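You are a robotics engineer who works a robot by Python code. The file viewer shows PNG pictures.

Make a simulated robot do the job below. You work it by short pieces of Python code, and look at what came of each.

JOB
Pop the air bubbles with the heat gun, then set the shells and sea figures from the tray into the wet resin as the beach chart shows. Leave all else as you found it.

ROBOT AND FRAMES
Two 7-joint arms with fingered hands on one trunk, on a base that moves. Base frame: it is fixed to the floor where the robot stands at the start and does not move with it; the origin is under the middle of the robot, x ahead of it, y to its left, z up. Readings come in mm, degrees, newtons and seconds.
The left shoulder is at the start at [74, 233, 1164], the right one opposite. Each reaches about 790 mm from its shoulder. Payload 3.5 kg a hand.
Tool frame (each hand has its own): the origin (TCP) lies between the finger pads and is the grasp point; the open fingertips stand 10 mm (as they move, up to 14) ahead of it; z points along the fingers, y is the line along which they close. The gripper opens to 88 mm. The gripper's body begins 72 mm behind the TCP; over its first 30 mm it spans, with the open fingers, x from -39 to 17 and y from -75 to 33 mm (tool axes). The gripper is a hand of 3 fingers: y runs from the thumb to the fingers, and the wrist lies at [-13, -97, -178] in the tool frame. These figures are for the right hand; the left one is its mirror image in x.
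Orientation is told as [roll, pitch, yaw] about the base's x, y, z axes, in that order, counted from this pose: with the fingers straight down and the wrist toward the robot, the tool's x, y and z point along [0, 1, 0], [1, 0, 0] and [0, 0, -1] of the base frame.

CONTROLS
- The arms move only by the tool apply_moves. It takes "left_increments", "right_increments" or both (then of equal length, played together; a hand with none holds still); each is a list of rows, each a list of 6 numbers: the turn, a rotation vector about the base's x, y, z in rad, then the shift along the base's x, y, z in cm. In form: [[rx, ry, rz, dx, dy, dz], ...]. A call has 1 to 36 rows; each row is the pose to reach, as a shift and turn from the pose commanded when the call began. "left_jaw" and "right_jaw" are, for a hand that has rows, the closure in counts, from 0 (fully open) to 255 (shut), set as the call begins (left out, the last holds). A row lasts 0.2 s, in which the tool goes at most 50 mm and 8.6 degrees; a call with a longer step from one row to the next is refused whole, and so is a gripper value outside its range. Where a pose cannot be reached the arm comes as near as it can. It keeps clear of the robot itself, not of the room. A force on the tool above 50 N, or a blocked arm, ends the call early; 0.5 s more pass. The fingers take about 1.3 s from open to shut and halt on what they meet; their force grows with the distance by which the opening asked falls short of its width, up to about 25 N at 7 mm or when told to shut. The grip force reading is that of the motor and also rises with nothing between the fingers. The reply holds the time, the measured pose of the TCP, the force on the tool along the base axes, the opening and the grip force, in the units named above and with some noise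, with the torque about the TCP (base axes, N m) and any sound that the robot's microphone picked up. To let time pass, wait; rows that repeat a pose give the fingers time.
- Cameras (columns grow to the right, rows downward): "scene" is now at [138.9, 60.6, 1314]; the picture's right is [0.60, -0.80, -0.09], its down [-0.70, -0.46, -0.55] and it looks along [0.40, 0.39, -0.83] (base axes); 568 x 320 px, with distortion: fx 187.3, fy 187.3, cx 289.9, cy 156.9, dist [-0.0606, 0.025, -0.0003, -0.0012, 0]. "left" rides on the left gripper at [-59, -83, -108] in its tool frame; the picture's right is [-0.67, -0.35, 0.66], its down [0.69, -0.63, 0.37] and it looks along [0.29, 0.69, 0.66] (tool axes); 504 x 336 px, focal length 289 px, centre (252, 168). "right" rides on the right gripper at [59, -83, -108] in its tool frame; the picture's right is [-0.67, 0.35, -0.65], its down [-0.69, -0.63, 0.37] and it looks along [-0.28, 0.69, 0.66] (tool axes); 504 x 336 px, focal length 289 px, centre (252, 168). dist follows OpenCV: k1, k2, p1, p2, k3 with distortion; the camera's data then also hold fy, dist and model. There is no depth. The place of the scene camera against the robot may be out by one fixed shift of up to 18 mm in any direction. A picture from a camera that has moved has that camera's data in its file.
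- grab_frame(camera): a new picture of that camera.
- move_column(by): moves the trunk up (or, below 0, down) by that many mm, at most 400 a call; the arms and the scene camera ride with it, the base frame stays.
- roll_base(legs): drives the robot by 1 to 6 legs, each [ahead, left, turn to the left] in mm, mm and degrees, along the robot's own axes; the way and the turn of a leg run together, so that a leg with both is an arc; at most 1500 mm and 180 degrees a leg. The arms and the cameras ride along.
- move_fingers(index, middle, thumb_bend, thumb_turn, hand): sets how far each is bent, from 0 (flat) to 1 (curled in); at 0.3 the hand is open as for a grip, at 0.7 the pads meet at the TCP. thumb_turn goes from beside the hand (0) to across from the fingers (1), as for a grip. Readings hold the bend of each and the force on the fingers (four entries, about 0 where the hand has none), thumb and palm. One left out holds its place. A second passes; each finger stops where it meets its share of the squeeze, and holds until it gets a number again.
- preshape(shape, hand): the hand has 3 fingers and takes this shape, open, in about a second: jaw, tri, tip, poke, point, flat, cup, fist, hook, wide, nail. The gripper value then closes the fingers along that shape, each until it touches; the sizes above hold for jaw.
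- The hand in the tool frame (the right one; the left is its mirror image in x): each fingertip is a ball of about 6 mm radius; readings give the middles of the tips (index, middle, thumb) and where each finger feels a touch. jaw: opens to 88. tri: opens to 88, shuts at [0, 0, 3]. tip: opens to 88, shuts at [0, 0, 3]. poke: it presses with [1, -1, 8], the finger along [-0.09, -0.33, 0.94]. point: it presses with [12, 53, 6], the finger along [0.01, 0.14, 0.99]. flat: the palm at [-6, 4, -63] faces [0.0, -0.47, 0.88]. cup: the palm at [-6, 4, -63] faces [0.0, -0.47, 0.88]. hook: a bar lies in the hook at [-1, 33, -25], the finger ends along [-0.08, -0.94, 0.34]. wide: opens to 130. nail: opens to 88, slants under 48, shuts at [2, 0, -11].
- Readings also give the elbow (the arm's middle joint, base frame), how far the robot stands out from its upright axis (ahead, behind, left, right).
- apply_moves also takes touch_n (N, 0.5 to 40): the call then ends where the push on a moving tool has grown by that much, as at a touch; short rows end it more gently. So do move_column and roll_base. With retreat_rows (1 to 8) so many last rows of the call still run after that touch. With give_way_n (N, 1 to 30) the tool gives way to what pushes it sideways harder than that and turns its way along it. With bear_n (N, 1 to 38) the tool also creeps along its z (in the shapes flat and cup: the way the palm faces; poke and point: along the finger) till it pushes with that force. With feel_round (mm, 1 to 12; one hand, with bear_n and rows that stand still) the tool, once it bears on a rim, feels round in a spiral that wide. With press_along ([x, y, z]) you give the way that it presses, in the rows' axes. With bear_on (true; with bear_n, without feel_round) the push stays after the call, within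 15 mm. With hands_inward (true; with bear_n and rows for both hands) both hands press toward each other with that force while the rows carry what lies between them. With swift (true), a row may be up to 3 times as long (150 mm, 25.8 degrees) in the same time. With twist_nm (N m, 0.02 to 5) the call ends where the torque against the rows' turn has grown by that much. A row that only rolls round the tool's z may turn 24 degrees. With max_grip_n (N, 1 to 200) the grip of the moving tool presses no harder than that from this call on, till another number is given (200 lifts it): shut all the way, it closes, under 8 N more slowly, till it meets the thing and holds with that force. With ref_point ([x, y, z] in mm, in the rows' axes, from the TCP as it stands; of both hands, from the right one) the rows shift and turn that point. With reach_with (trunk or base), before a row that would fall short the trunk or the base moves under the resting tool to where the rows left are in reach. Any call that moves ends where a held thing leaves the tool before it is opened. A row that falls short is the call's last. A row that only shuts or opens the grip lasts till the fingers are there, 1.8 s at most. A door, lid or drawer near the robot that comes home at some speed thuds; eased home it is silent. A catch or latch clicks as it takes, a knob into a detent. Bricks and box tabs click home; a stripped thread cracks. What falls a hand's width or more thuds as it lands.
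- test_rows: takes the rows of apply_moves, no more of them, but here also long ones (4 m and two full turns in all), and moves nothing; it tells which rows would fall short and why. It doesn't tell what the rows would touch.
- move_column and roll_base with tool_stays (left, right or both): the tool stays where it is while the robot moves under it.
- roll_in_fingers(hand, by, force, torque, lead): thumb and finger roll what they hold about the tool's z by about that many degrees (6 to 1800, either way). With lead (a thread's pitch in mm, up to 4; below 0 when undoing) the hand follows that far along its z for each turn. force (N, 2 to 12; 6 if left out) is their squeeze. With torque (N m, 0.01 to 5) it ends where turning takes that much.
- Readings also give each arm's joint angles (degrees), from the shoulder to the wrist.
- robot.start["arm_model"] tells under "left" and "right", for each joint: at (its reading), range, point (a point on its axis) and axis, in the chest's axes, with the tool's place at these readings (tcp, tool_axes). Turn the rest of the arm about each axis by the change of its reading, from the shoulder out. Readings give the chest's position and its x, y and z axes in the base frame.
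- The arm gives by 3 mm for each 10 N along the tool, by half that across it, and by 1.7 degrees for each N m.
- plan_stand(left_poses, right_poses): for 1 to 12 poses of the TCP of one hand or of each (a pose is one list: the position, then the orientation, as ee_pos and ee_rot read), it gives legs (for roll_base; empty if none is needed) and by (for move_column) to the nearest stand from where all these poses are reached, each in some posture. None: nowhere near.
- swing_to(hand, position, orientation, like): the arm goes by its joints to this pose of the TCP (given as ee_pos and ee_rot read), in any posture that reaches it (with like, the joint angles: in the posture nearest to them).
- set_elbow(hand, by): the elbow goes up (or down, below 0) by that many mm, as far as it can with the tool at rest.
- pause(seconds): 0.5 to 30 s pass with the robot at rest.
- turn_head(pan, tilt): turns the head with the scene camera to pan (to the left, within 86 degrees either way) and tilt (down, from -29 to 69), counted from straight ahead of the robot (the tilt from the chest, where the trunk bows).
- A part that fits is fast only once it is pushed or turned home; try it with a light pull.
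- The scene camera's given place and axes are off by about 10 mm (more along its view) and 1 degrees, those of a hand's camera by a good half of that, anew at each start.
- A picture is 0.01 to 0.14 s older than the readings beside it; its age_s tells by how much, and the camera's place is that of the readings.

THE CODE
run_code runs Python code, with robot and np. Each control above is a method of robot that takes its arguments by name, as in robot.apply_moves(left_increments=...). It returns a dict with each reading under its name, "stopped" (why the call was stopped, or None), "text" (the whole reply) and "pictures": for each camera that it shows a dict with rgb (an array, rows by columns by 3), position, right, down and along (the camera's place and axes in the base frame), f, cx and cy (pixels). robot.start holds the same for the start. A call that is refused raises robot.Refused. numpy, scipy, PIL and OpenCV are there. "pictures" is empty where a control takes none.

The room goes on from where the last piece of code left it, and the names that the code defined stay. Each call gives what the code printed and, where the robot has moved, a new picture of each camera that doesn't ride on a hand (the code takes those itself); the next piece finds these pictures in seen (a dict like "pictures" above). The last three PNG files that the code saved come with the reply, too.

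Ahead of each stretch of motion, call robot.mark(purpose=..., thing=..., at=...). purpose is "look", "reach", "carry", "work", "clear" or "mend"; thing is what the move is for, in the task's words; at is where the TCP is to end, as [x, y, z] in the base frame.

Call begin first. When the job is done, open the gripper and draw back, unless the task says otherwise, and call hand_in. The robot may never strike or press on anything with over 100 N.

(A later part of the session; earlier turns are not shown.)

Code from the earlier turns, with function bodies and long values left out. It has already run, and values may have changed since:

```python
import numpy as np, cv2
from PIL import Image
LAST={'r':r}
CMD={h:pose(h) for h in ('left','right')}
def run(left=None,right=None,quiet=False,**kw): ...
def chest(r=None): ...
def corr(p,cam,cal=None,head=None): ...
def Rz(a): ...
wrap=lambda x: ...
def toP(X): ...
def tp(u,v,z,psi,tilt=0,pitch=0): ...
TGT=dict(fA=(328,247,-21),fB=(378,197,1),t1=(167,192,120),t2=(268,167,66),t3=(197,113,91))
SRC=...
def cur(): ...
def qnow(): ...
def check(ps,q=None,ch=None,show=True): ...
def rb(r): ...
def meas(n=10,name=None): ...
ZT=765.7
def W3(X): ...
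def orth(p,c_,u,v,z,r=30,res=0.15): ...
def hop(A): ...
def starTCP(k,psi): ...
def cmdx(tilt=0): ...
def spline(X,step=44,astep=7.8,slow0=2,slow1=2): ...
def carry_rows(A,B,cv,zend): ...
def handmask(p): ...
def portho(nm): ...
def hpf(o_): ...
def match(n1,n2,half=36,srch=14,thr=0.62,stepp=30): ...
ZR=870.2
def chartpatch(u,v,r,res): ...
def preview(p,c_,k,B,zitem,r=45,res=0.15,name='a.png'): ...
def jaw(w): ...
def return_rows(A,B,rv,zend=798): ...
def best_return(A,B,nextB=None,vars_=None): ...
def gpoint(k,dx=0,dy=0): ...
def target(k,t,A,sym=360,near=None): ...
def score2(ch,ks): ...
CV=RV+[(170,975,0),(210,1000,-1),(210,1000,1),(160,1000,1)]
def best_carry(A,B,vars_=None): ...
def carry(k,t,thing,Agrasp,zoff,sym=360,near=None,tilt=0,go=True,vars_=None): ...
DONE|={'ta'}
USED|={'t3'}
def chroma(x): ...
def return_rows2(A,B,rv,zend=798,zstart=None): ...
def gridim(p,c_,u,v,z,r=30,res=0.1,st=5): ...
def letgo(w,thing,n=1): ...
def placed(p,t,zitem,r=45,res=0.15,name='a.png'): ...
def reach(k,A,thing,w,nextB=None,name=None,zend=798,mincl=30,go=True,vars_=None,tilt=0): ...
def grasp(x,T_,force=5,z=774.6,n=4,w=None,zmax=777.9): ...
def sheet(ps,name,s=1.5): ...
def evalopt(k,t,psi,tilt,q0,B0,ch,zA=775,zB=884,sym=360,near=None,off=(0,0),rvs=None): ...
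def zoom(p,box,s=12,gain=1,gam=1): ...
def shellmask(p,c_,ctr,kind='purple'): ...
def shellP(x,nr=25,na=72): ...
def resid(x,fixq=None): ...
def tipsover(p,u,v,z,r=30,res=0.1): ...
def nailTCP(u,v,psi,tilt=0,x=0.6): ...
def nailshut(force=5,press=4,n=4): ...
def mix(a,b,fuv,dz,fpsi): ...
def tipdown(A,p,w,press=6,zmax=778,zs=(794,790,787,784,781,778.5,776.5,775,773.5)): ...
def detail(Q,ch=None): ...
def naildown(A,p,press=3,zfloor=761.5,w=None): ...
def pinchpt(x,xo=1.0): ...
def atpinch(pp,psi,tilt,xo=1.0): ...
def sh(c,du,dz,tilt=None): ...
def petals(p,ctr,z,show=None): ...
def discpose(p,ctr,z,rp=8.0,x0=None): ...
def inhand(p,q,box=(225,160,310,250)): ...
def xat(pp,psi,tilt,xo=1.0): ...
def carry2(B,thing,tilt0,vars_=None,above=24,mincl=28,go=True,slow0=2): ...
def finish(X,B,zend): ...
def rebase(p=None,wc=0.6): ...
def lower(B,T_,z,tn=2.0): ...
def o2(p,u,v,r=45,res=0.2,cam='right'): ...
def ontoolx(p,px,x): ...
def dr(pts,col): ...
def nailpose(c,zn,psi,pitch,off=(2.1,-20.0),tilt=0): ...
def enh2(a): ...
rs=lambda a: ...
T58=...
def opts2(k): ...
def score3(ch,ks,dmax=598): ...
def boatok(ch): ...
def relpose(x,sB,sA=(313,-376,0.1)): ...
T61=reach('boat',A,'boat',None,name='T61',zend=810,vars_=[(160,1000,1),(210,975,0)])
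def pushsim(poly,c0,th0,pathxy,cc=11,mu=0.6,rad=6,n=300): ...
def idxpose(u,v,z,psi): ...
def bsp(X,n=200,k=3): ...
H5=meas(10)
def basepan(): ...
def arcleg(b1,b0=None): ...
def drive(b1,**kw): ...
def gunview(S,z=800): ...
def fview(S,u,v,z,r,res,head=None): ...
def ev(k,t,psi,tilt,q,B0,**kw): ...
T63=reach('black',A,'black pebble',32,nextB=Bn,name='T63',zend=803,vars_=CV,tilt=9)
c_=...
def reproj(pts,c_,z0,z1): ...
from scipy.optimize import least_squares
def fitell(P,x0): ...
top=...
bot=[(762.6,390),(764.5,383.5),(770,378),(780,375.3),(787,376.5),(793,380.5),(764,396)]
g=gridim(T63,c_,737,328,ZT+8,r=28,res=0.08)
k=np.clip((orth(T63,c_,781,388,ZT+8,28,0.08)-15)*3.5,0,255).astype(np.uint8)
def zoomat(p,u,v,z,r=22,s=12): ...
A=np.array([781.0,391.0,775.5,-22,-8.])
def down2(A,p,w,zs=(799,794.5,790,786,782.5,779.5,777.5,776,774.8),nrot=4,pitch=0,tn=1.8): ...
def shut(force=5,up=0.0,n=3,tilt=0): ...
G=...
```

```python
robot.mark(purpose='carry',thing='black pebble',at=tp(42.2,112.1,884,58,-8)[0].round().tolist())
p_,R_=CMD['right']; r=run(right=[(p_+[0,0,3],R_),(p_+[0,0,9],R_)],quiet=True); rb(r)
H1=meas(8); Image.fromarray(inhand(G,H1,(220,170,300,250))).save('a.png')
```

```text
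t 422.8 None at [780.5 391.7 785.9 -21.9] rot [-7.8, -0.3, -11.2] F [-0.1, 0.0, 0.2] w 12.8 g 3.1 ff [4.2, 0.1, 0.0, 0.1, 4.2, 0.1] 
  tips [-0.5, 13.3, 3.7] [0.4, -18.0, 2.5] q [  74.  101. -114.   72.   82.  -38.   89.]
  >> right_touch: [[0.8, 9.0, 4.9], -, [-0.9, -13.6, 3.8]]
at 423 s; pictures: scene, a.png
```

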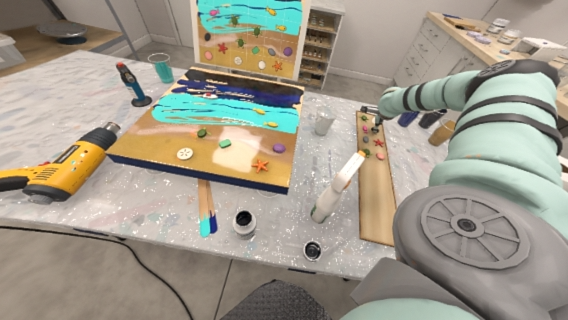

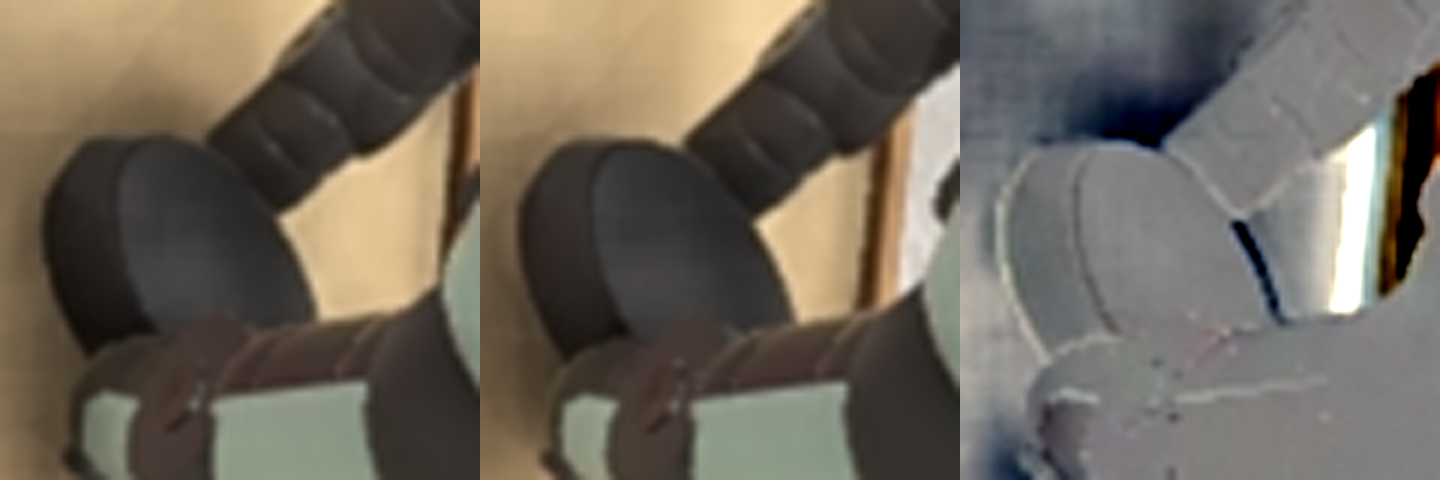

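```python
r=robot.pause(seconds=1.0); LAST['r']=r; rb(r)
H2=meas(8); Image.fromarray(inhand(H1,H2,(220,170,300,250))).save('a.png')
```

```text
t 423.8 None at [780.2 391.8 785.8 -21.8] rot [-7.8, -0.2, -11.1] F [-0.9, 0.2, -0.2] w 12.8 g 3.5 ff [4.2, 0.0, 0.1, 0.1, 4.1, 0.0] 
  tips [-0.5, 13.3, 3.7] [0.4, -18.0, 2.5] q [  74.  101. -114.   72.   82.  -38.   89.]
  >> right_touch: [[0.2, 9.0, 5.3], -, [-0.8, -13.1, 3.8]]
at 424 s; pictures: scene, a.png
```

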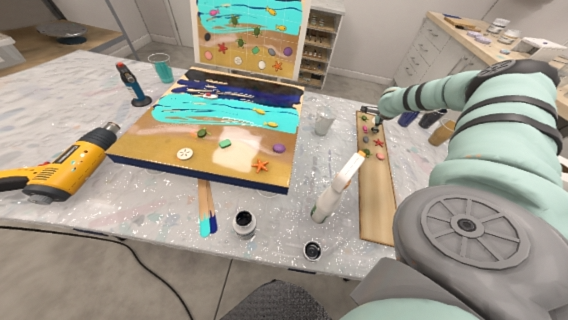

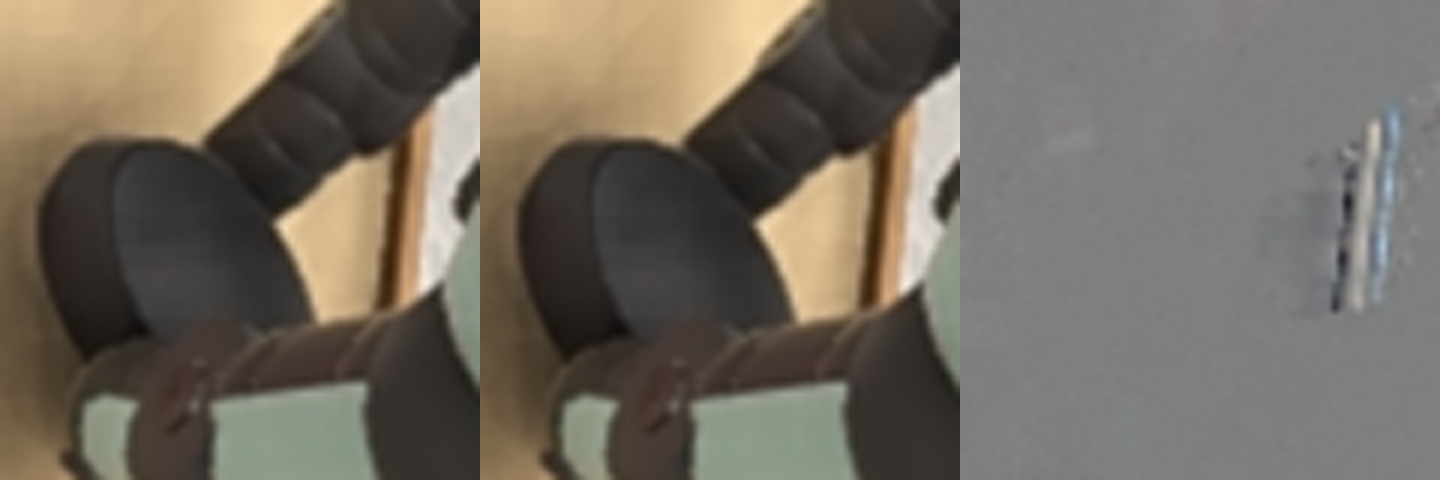

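```python
SRC['black']=(780.3,388.5,-23); OFFP=np.array([1.,1.,0,0,0])
B,T64=carry('black','black','black pebble',G['x'],14.0,sym=180,near=58,tilt=-8)
def both(p,t,B,zitem,r=45,res=0.15,rr=75):
    c_=corr(p,'right'); preview(p,c_,t,B,zitem,r,res); u,v=TGT[t][:2]
    a=gridim(p,c_,u,v,ZR,r=rr,res=rr/300,st=10); b=np.clip(chartpatch(u,v,rr,rr/300),0,255).astype(np.uint8)
    for x in range(int(np.ceil((u-rr)/10)*10),int(u+rr)+1,10):
        for y in range(int(np.ceil((v-rr)/10)*10),int(v+rr)+1,10): cv2.drawMarker(b,(int((x-u+rr)*300/rr),int((v+rr-y)*300/rr)),(0,0,0),0,7,1)
    Image.fromarray(np.hstack([a,b])).save('c.png')
if T64 is not None: both(T64,'black',B,8)
```

```text
(210, 975, 0) c 21 cl 60 mar 17
n 24 err 0.0 cl {'bottle': 66, 'cup': 62} mar 16 q4 dq 11 end [ 99.  28. -77.  57.  83. -73.  62.]
every row is in reach [ 40.5 112.4 885.2  59.1  -8. ]
t 429.6 None at [ 39.1 112.6 910.8  59.2] rot [-7.8, 0.1, 69.9] F [-0.4, 0.5, -0.3] w 12.6 g 2.4 ff [3.9, 0.0, 0.1, 0.0, 3.9, 0.0] 
  tips [-0.5, 13.3, 3.7] [-0.5, -17.5, 3.1] q [ 99.  29. -77.  59.  83. -74.  63.]
  >> right_touch: [[0.0, 10.0, 4.5], -, [1.1, -12.1, 4.0]]
at 430 s; pictures: scene, a.png, c.png
```

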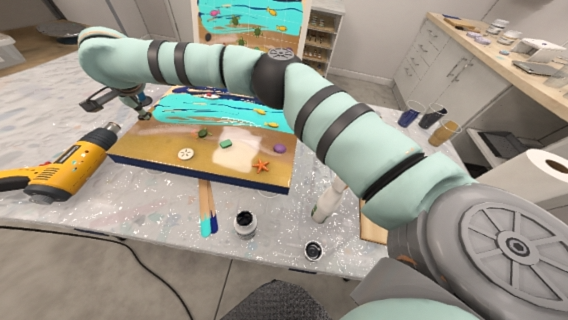

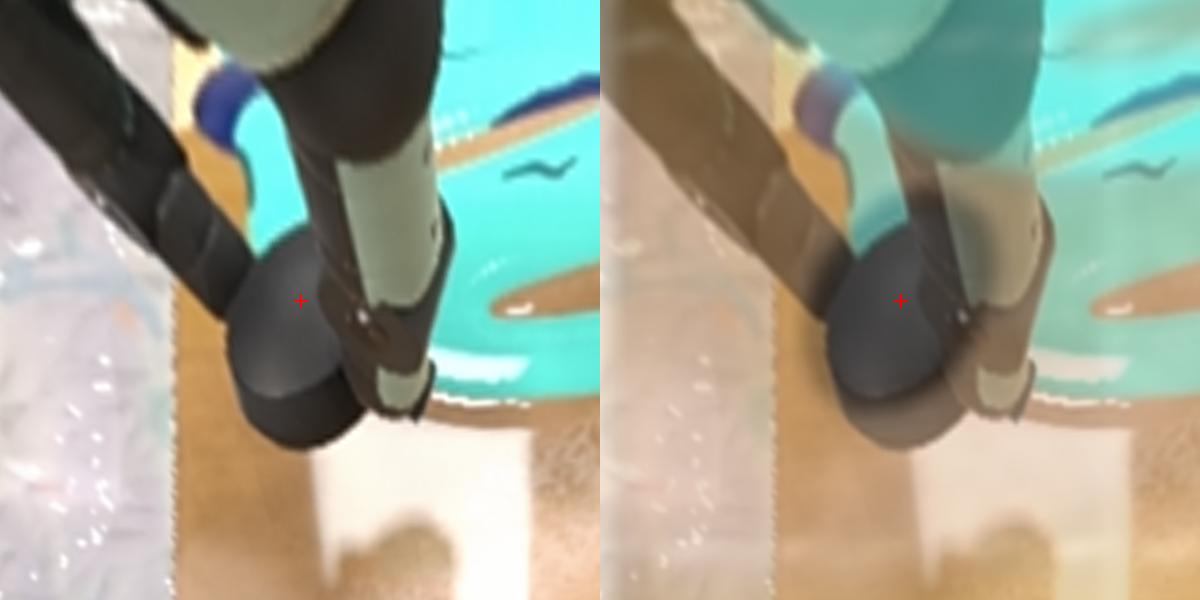

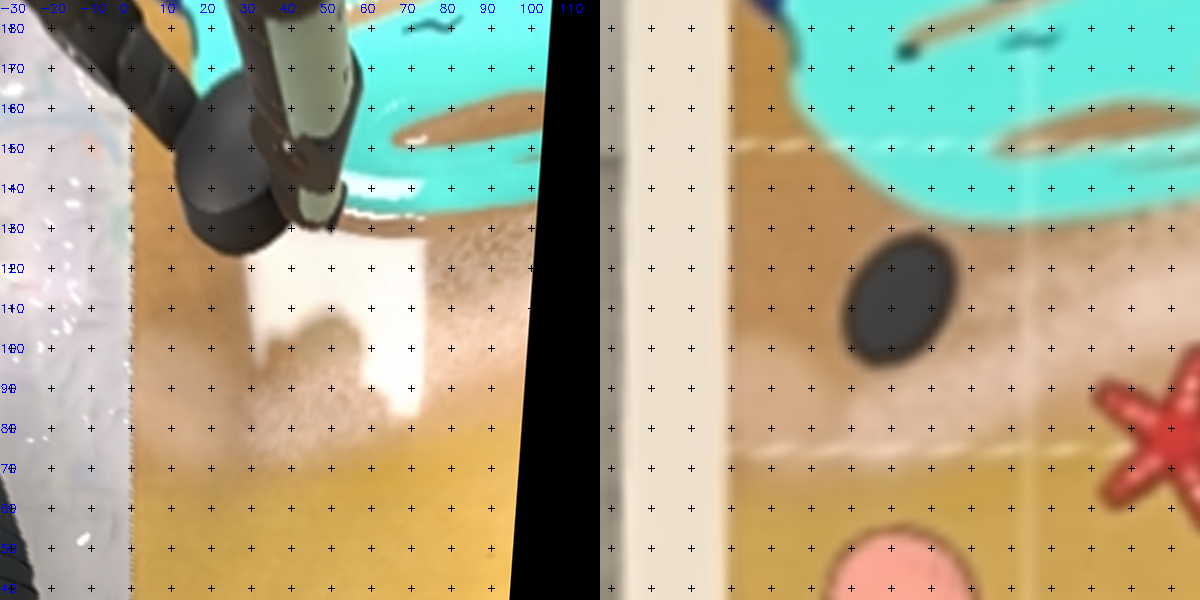

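```python
OFFP=np.array([0.5,2.5,0,0,0])
z=lower(B,T64,885.0)
if 883.3<z<886.3:
    T65=letgo(31,'black pebble'); placed(T65,'black',6); Image.fromarray(T65['rgb']).resize((1008,672)).save('b.png')
```

```text
t 431.3 None at [ 43.2 114.9 885.5  59.1] rot [-7.7, 0.2, 69.8] F [-0.1, -0.1, -0.1] w 12.6 g 2.8 ff [3.9, 0.1, 0.1, 0.0, 3.8, 0.0] 
  tips [-0.5, 13.3, 3.7] [-0.5, -17.5, 3.1] q [ 97.  29. -77.  60.  80. -71.  63.]
  >> right_touch: [[-0.1, 10.3, 4.7], -, [-0.3, -12.1, 4.0]]
z 884.8 [ 41.4 115.  884.3]
t 432.8 None at [ 43.1 116.3 885.5  59.2] rot [-7.8, 0.1, 69.9] F [0.8, 0.3, 0.0] w 32.4 g 0.0 ff [0.0, 0.0, 0.0, 0.1, 0.0, 0.0] 
  tips [0.1, 21.2, 2.5] [-0.5, -22.2, 2.0] q [ 97.  29. -77.  60.  80. -71.  63.]
at 433 s; pictures: scene, a.png, b.png
```

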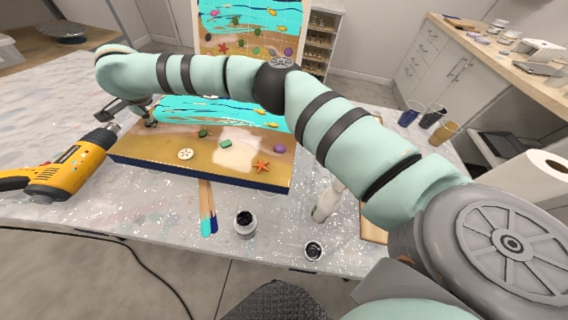

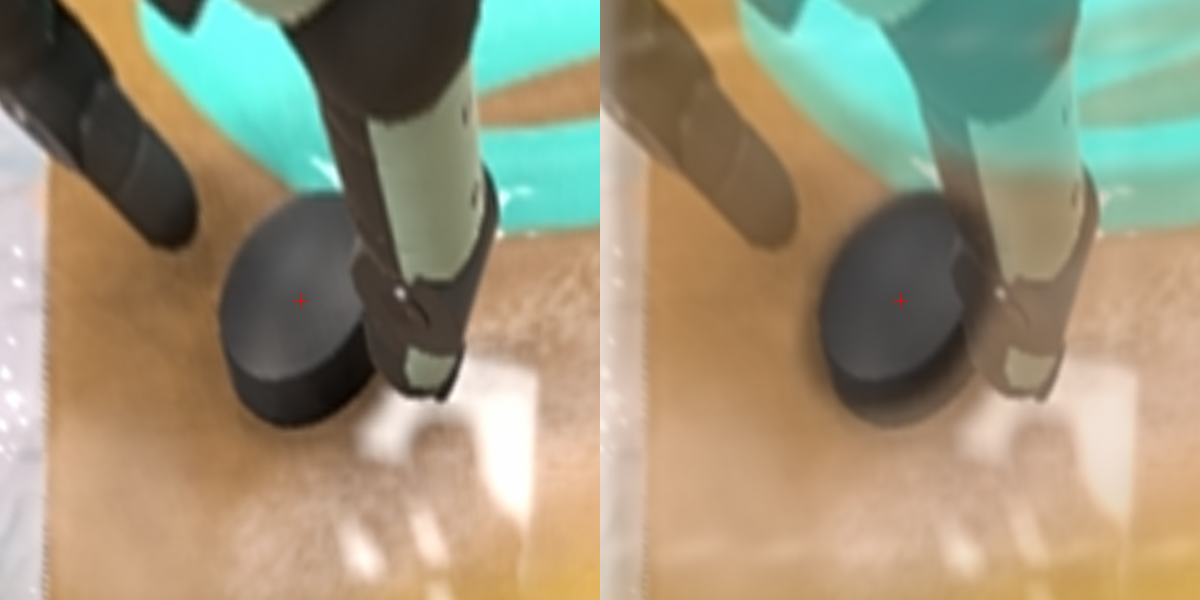

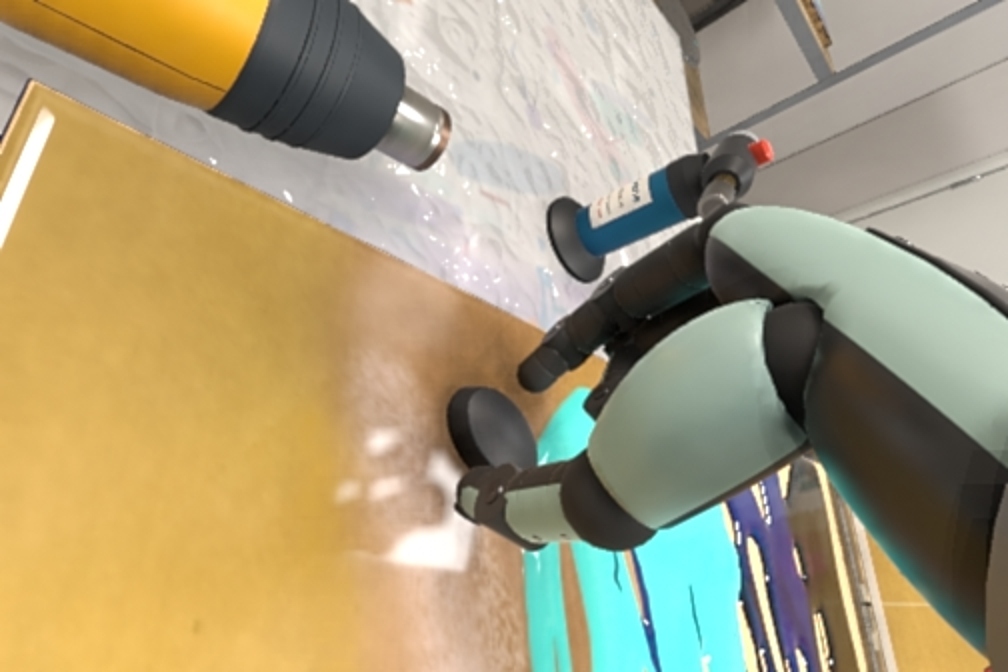

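```python
DONE.add('black'); USED.add('black')
c_=corr(T63,'right'); Image.fromarray(np.hstack([gridim(T63,c_,790,325,ZT+5,r=35,res=0.1),gridim(T61,corr(T61,'right'),790,325,ZT+5,r=35,res=0.1)])).save('a.png')
ch=chest(); q0=qnow(); B0=cmdx(-8)
for k,t,psi,tis,kw in [('rstar','rstar',-19,(0,-8),dict(sym=72,near=40)),('rstar','rstar',-19,(0,-8),dict(sym=72,near=-32)),('rstar','rstar',17,(-12,-20),dict(sym=72,near=76)),('rstar','rstar',-55,(0,8),dict(sym=72,near=4)),('pfish','pfish',-89,(0,6,12),dict(near=17))]:
    for ti in tis:
        b,Bn=ev(k,t,psi,ti,q0,B0,**kw); print(k,psi,ti,round(Bn[3]),b)
```

```text
rstar -19 0 40 (46, (210, 975, 0), (210, 975, 0), (68, 51), (10, 10), 6, array([  79.,  111., -125.,   90.,   54.,  -26.,  112.]), array([ 94.,  40., -78.,  87.,  78., -88., 105.]))
rstar -19 -8 40 (41, (210, 1000, 1), (210, 975, 0), (69, 60), (13, 12), 6, array([  90.,  109., -134.,   89.,   61.,  -37.,  107.]), array([102.,  36., -88.,  83.,  84., -89., 106.]))
rstar -19 0 -32 (10000.0, (160, 1000, 1), None, 69, -4, 9, array([ 105.,  111., -151.,   88.,   54.,  -26.,  111.]), None)
rstar -19 -8 -32 (10000.0, (160, 1000, 1), None, 69, 2, 8, array([ 100.,  108., -145.,   89.,   60.,  -36.,  108.]), None)
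rstar 17 -12 76 (10000.0, (160, 1000, 1), None, 69, -18, 9, array([ 120.,  115., -165.,   85.,   44.,  -10.,   71.]), None)
rstar 17 -20 76 (58, (210, 975, 0), (210, 975, 0), (63, 52), (9, 8), 6, array([  90.,  112., -137.,   92.,   27.,  -21.,   94.]), array([ 94.,  41., -80.,  90.,  71., -77.,  65.]))
rstar -55 0 4 (41, (210, 975, 0), (210, 1000, -1), (65, 60), (16, 14), 6, array([  76.,  105., -116.,   86.,   82.,  -57.,  135.]), array([  98.,   29.,  -80.,   73.,   94., -115.,  146.]))
rstar -55 8 4 (42, (210, 975, 0), (250, 1030, -1), (69, 59), (13, 12), 6, array([  76.,  108., -118.,   91.,   71.,  -49.,  145.]), array([  97.,   34.,  -81.,   81.,   88., -108.,  150.]))
pfish -89 0 16 (50, (170, 975, 0), (210, 975, 0), (43, 60), (18, 11), 7, array([  72.,   76., -109.,   38.,  123.,  -86.,  141.]), array([ 99.,  22., -82.,  34.,  85., -80.,  93.]))
pfish -89 6 16 (50, (210, 975, 0), (210, 975, 0), (43, 59), (18, 10), 7, array([  72.,   82., -106.,   50.,  113.,  -81.,  150.]), array([ 96.,  28., -78.,  44.,  80., -78.,  98.]))
pfish -89 12 16 (57, (210, 975, 0), (210, 1000, -1), (38, 57), (11, 12), 7, array([  72.,   86., -106.,   59.,  104.,  -77.,  159.]), array([ 97.,  33., -85.,  51.,  82., -70., 103.]))
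at 433 s; pictures: a.png
```

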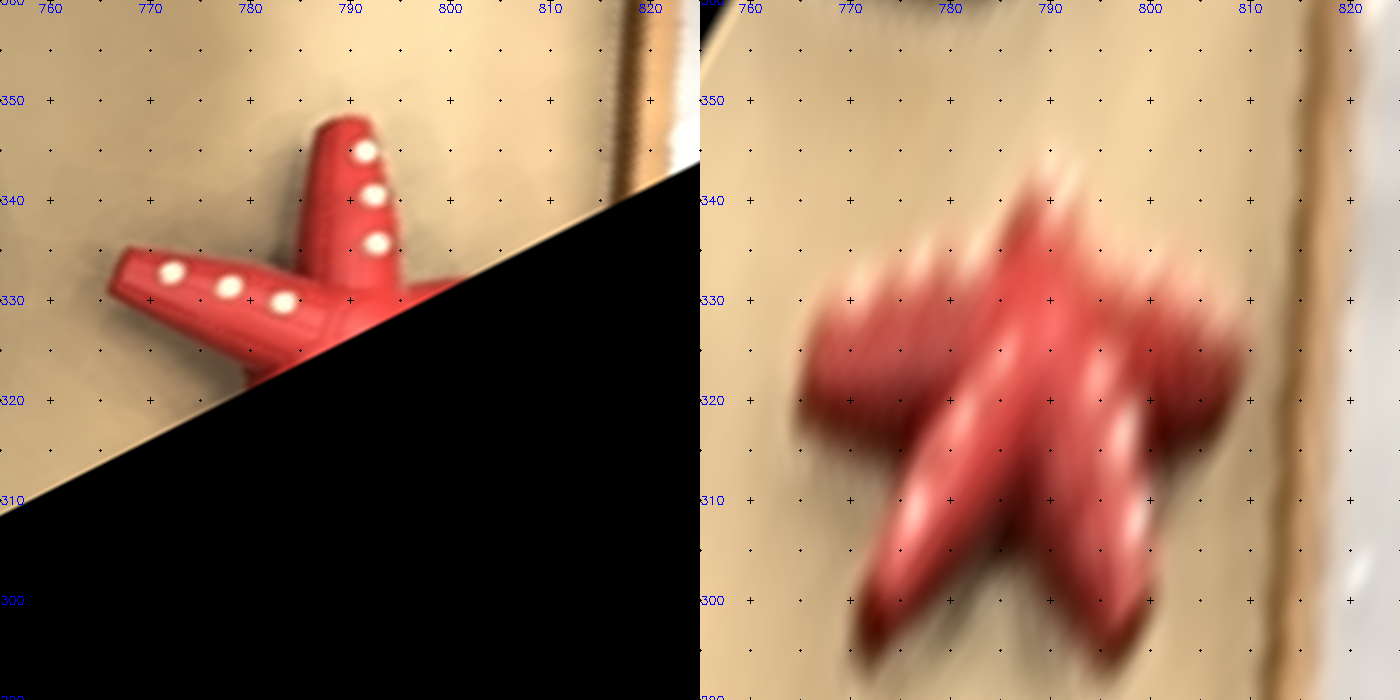

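```python
SRC['rstar']=(789.7,325,90)
A=np.r_[starTCP('rstar',-18),775,-18,-3.]; Bn=target('rstar','rstar',A,72,40); Bn[2]=884; print(A,Bn)
T66=reach('rstar',A,'red starfish',None,nextB=Bn,name='T66',zend=801,vars_=CV,tilt=-8)
if T66 is not None:
    Image.fromarray(tipsover(T66,792,325,ZT+5,r=35,res=0.09)).save('a.png'); Image.fromarray(T66['rgb']).resize((1008,672)).save('b.png')
```

```text
[795.02591649 323.26950483 775.         -18.          -3.        ] [115.92109767  80.86203803 884.          39.5         -3.        ]
(210, 975, 0) c 22 cl 68 mar 10 then [22. 32. 24.]
n 24 err 0.0 cl {'bottle': 63} mar 10 q2 dq 10 end [  81.  115. -122.   92.   63.  -33.  100.]
every row is in reach
t 438.6 None at [795.8 324.2 800.6 -18. ] rot [-2.7, 0.0, -7.3] F [-0.6, 0.5, -0.7] w 32.0 g 0.0 ff [0.1, 0.1, 0.0, 0.0, 0.0, 0.0] 
  tips [0.1, 21.2, 2.5] [0.3, -20.7, 2.3] q [  79.  116. -119.   93.   64.  -32.   99.]
[795.9 323.7 800.1]
[array([802.5, 343.9,  31.9]), array([789.3, 304.1,  32.1])]
at 439 s; pictures: scene, a.png, b.png
```

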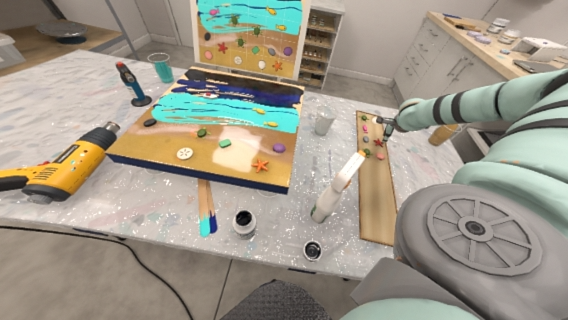

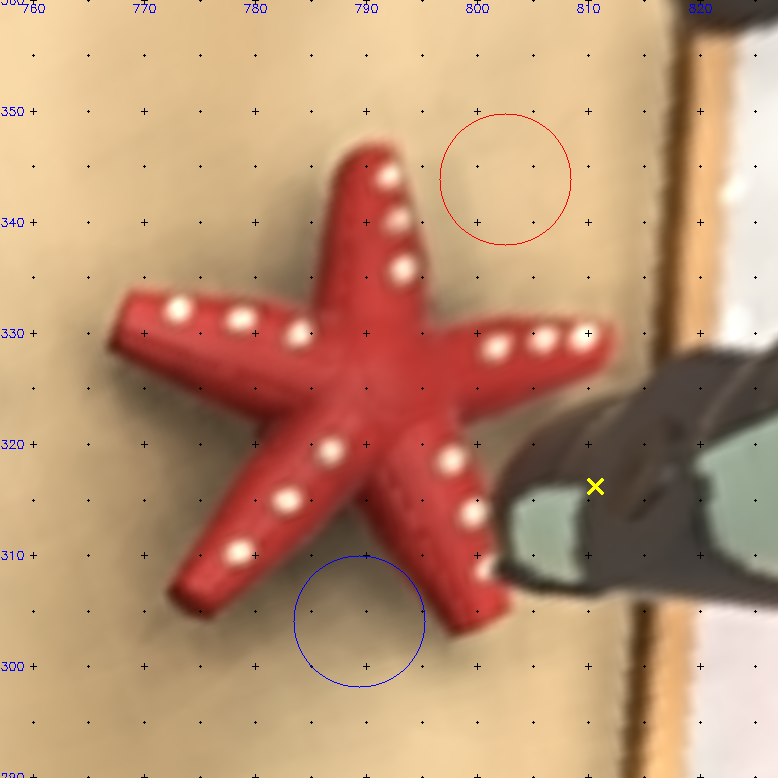

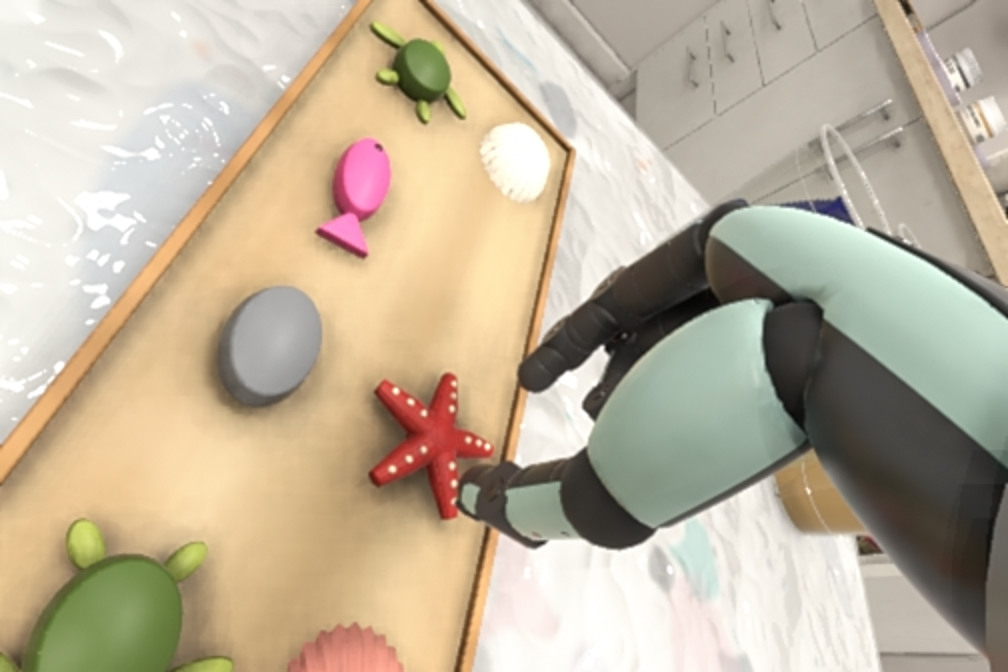

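```python
SRC['rstar']=(789.7,324.2,85.5)
A=np.array([794.9,322.2,775.5,-22,-3.])
r=down2(A,T66,None,zs=(796,791,786.5,782.5,779.5,777.5,776,775))
if cur()[2]<778.3:
    G=shut(5,tilt=-3)
else: G=meas(6)
Image.fromarray(tipsover(G,791,324,ZT+5,r=30)).save('a.png'); Image.fromarray(G['rgb'][120:300,160:360]).resize((800,720),Image.BICUBIC).save('b.png')
```

```text
n 8 err 0.0 cl {} mar 25 q3 dq 3 end [  78.  111. -122.   91.   59.  -33.  111.]
resync right
t 441.0 stopped in row 8 (right hand): the force on the tool changed by as much as was asked; the commanded pose now lies on the row's line, as far along as the tool got at [795.5 322.4 776.9 -22. ] rot [-2.8, 0.1, -11.3] F [0.7, 0.3, 1.5] w 32.1 g 0.0 ff [1.0, 0.0, 0.0, 0.1, 0.0, 0.0] 
  tips [0.1, 21.2, 2.5] [0.3, -20.7, 2.3] q [  77.  112. -121.   91.   59.  -33.  110.]
  >> right_touch: [[3.0, 22.1, 10.3], -, -]
t 442.6 None at [795.1 322.1 777.  -22. ] rot [-2.8, 0.2, -11.3] F [-0.4, -0.1, 1.0] w 19.8 g 2.6 ff [2.1, 0.1, 0.1, 0.0, 2.7, 0.1] 
  tips [0.5, 15.0, 3.2] [-0.1, -16.2, 2.9] q [  77.  112. -121.   91.   60.  -33.  110.]
  >> right_touch: [[-1.5, 10.3, 3.2], -, [-0.3, -12.5, 2.9]]
[795. 321. 776. -22.  -3.]
[array([800.2, 333.9,   6. ]), array([789. , 304.8,   6.5])]
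at 443 s; pictures: scene, a.png, b.png
```

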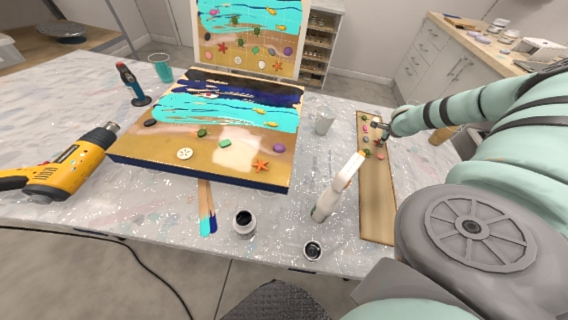

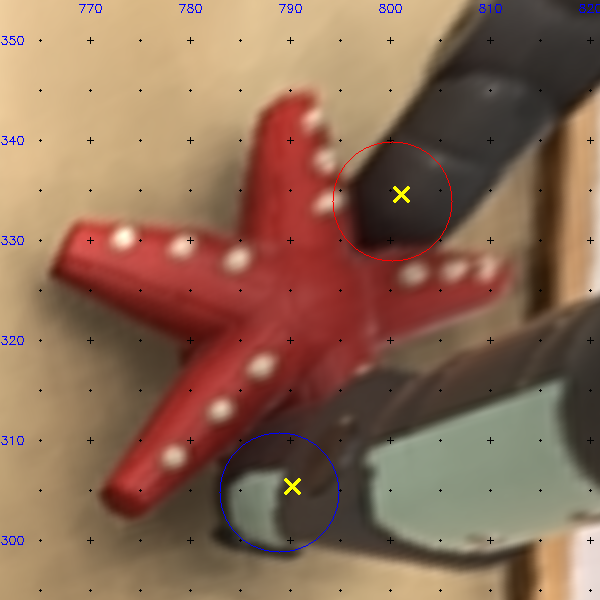

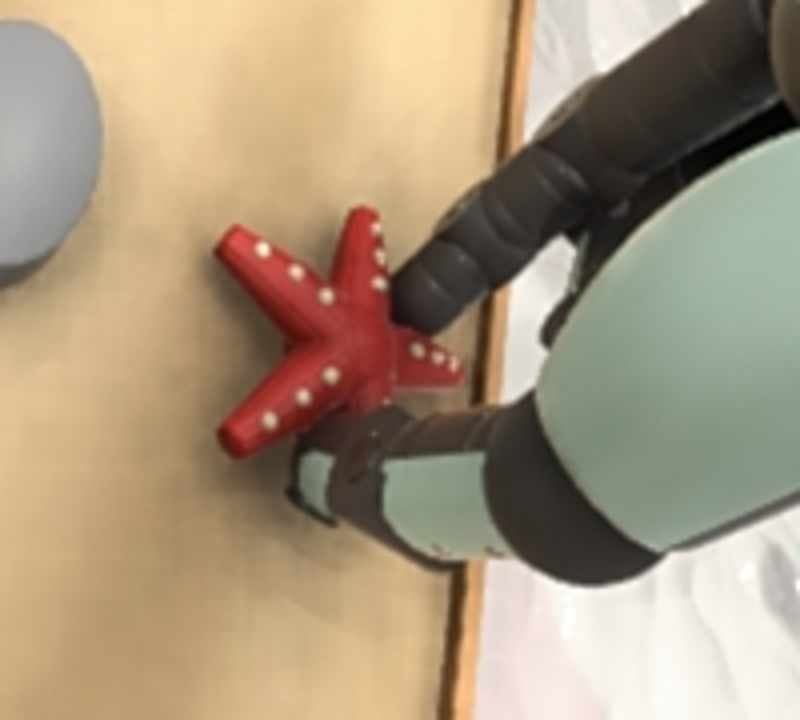

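```python
SRC['rstar']=(789.4,322.6,85.3)
B,T67=carry('rstar','rstar','red starfish',G['x'],13.3,sym=72,near=40,tilt=-3)
if T67 is not None: both(T67,'rstar',B,4)
```

```text
(210, 975, 0) c 24 cl 48 mar 11
n 22 err 0.0 cl {'bottle': 56} mar 11 q2 dq 8 end [ 96.  40. -76.  86.  82. -93. 103.]
every row is in reach [115.7  81.5 884.5  40.2  -3. ]
t 448.1 None at [115.2  84.  906.4  40.3] rot [-3.1, -0.2, 51.0] F [0.7, 0.2, -0.4] w 18.1 g 4.9 ff [5.3, 0.1, 0.0, 0.1, 5.0, 0.0] 
  tips [0.1, 14.4, 2.2] [0.6, -14.5, 2.5] q [ 96.  41. -76.  88.  82. -94. 104.]
  >> right_touch: [[0.6, 11.1, 3.5], -, [0.2, -10.6, 2.1]]
at 448 s; pictures: scene, a.png, c.png
```

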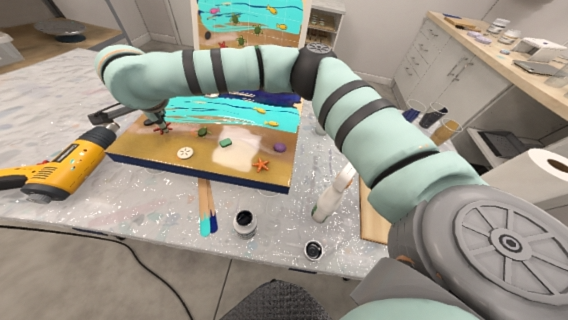

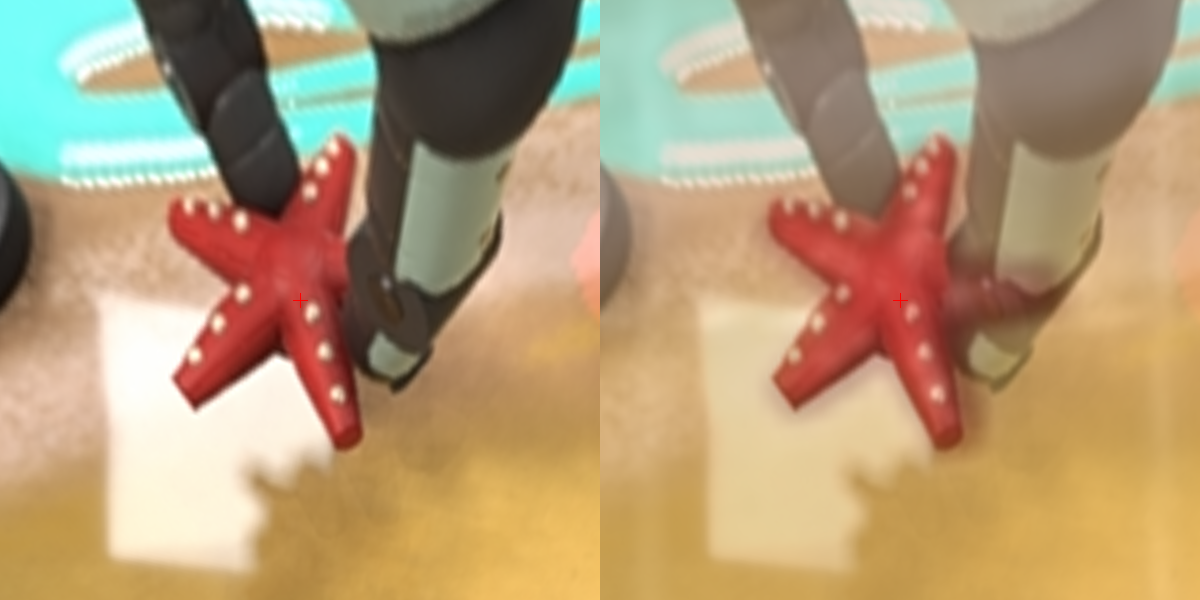

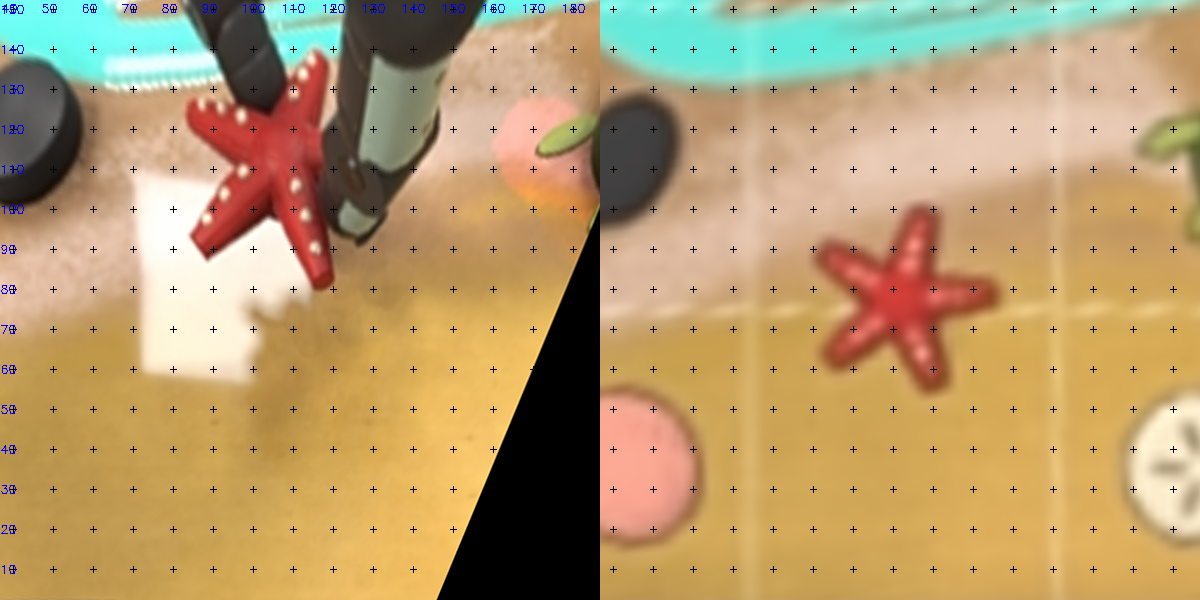

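```python
OFFP=np.array([0.5,0.5,0,0,0])
z=lower(B,T67,884.3)
if 882.8<z<885.6:
    T68=letgo(29,'red starfish'); placed(T68,'rstar',3); Image.fromarray(T68['rgb']).resize((1008,672)).save('b.png')
```

```text
t 449.5 None at [116.3  82.  885.5  40.4] rot [-3.4, -0.2, 51.1] F [-0.1, 0.3, -0.7] w 18.1 g 5.0 ff [5.1, 0.0, 0.0, 0.0, 4.9, 0.1] 
  tips [0.1, 14.4, 2.2] [0.6, -14.5, 2.5] q [ 94.  41. -77.  88.  80. -92. 105.]
  >> right_touch: [[0.0, 11.3, 2.9], -, [-0.2, -11.2, 2.5]]
z 885.8 [116.2  82.5 886. ]
at 450 s; pictures: scene
```

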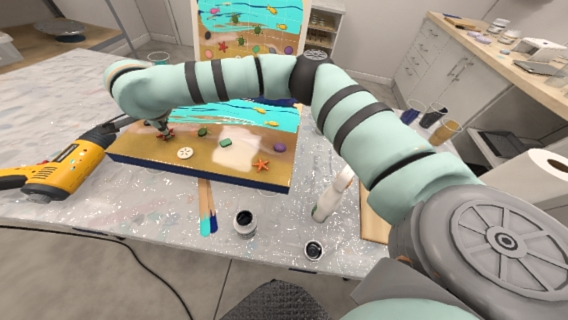

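```python
p_,R_=CMD['right']; r=run(right=[(p_+[0,0,-1.7],R_)],touch_n=2,quiet=True); rb(r)
T68=letgo(29,'red starfish'); placed(T68,'rstar',3); Image.fromarray(T68['rgb']).resize((1008,672)).save('b.png')
```

```text
t 450.1 None at [116.6  82.6 885.1  40.3] rot [-3.1, -0.1, 51.0] F [1.3, 0.4, 0.0] w 18.1 g 4.6 ff [5.0, 0.1, 0.0, 0.0, 4.9, 0.0] 
  tips [0.1, 14.4, 2.2] [0.6, -14.5, 2.5] q [ 94.  41. -77.  88.  80. -92. 105.]
  >> right_touch: [[-0.4, 11.7, 3.8], -, [-0.1, -10.7, 1.8]]
t 451.4 None at [116.5  82.4 885.   40.3] rot [-3.1, -0.1, 51.0] F [-0.2, 0.1, 1.4] w 29.0 g 0.1 ff [0.1, 0.0, 0.0, 0.0, 0.0, 0.0] 
  tips [0.1, 19.9, 2.4] [-0.3, -20.8, 2.0] q [ 94.  41. -77.  88.  80. -92. 105.]
at 451 s; pictures: scene, a.png, b.png
```

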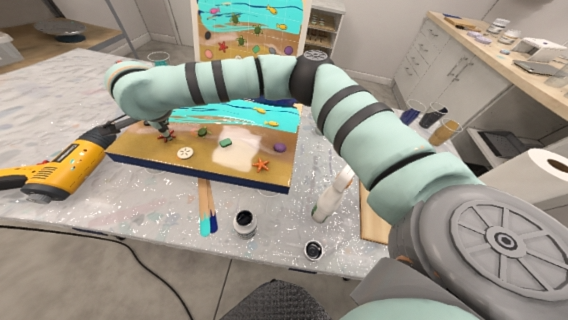

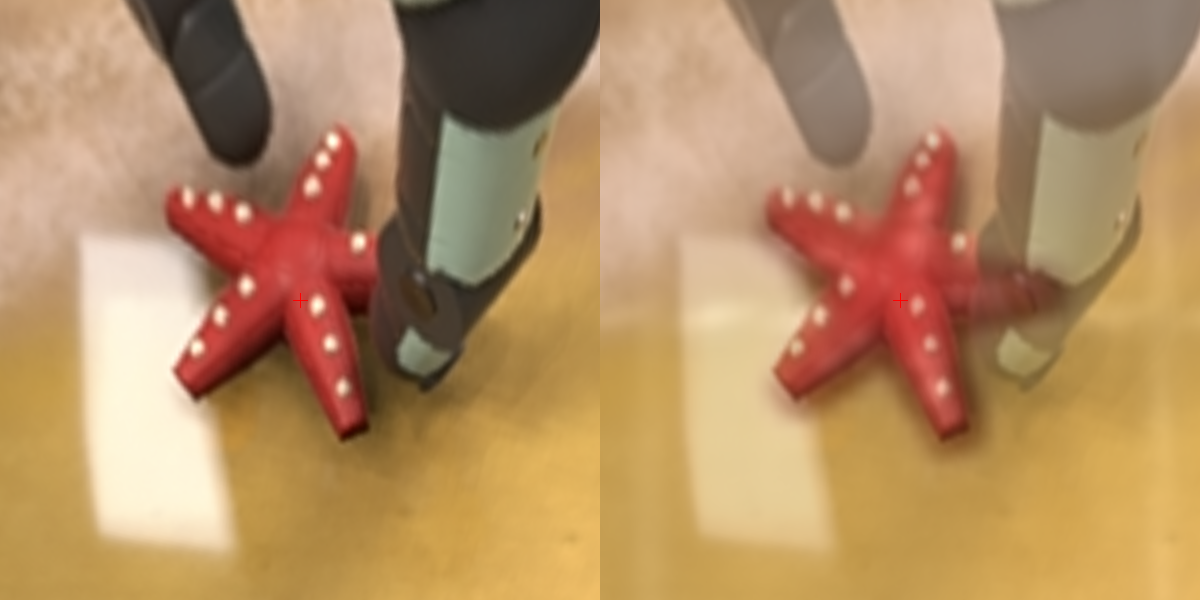

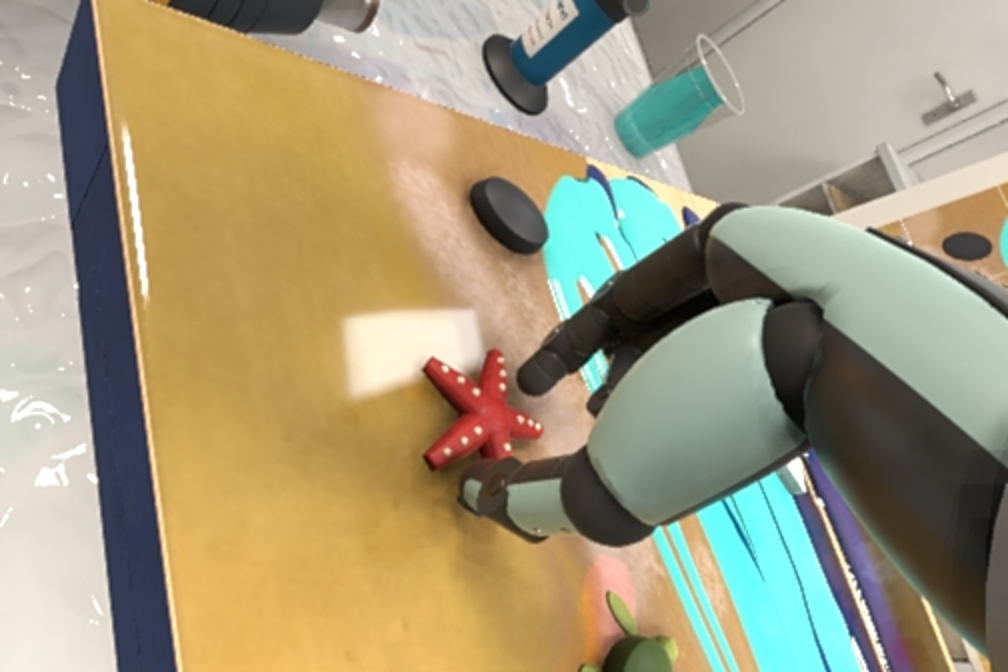

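```python
DONE.add('rstar'); USED.add('rstar')
A=np.array([740,395.5,775,-88,3.]); Bn=target('pfish','pfish',A,360,17); Bn[2]=884; print(A,Bn)
T69=reach('pfish',A,'pink fish',None,nextB=Bn,name='T69',zend=799,vars_=CV,tilt=-3)
if T69 is not None:
    Image.fromarray(tipsover(T69,742,393,ZT+6,r=35,res=0.09)).save('a.png'); Image.fromarray(T69['rgb']).resize((1008,672)).save('b.png')
```

```text
[740.  395.5 775.  -88.    3. ] [ 72.4 206.8 884.   17.    3. ]
(170, 975, 0) c 25 cl 45 mar 16 then [   20. 10000.    23.]
n 23 err 0.0 cl {'bottle': 51, 'cup': 66, 'panel': 69} mar 11 q4 dq 14 end [  75.   84. -105.   50.  115.  -87.  147.]
every row is in reach
t 457.0 None at [739.5 395.8 801.6 -87.9] rot [2.9, -0.2, -77.2] F [-0.4, -0.2, 0.8] w 29.0 g 0.0 ff [0.1, 0.0, 0.0, 0.0, 0.0, 0.0] 
  tips [0.1, 19.9, 2.4] [-0.3, -20.8, 2.0] q [  76.   85. -106.   52.  115.  -87.  148.]
[739.9 395.4 800.8]
[array([759.8, 396.4,  32.7]), array([719.1, 394.5,  33. ])]
at 457 s; pictures: scene, a.png, b.png
```

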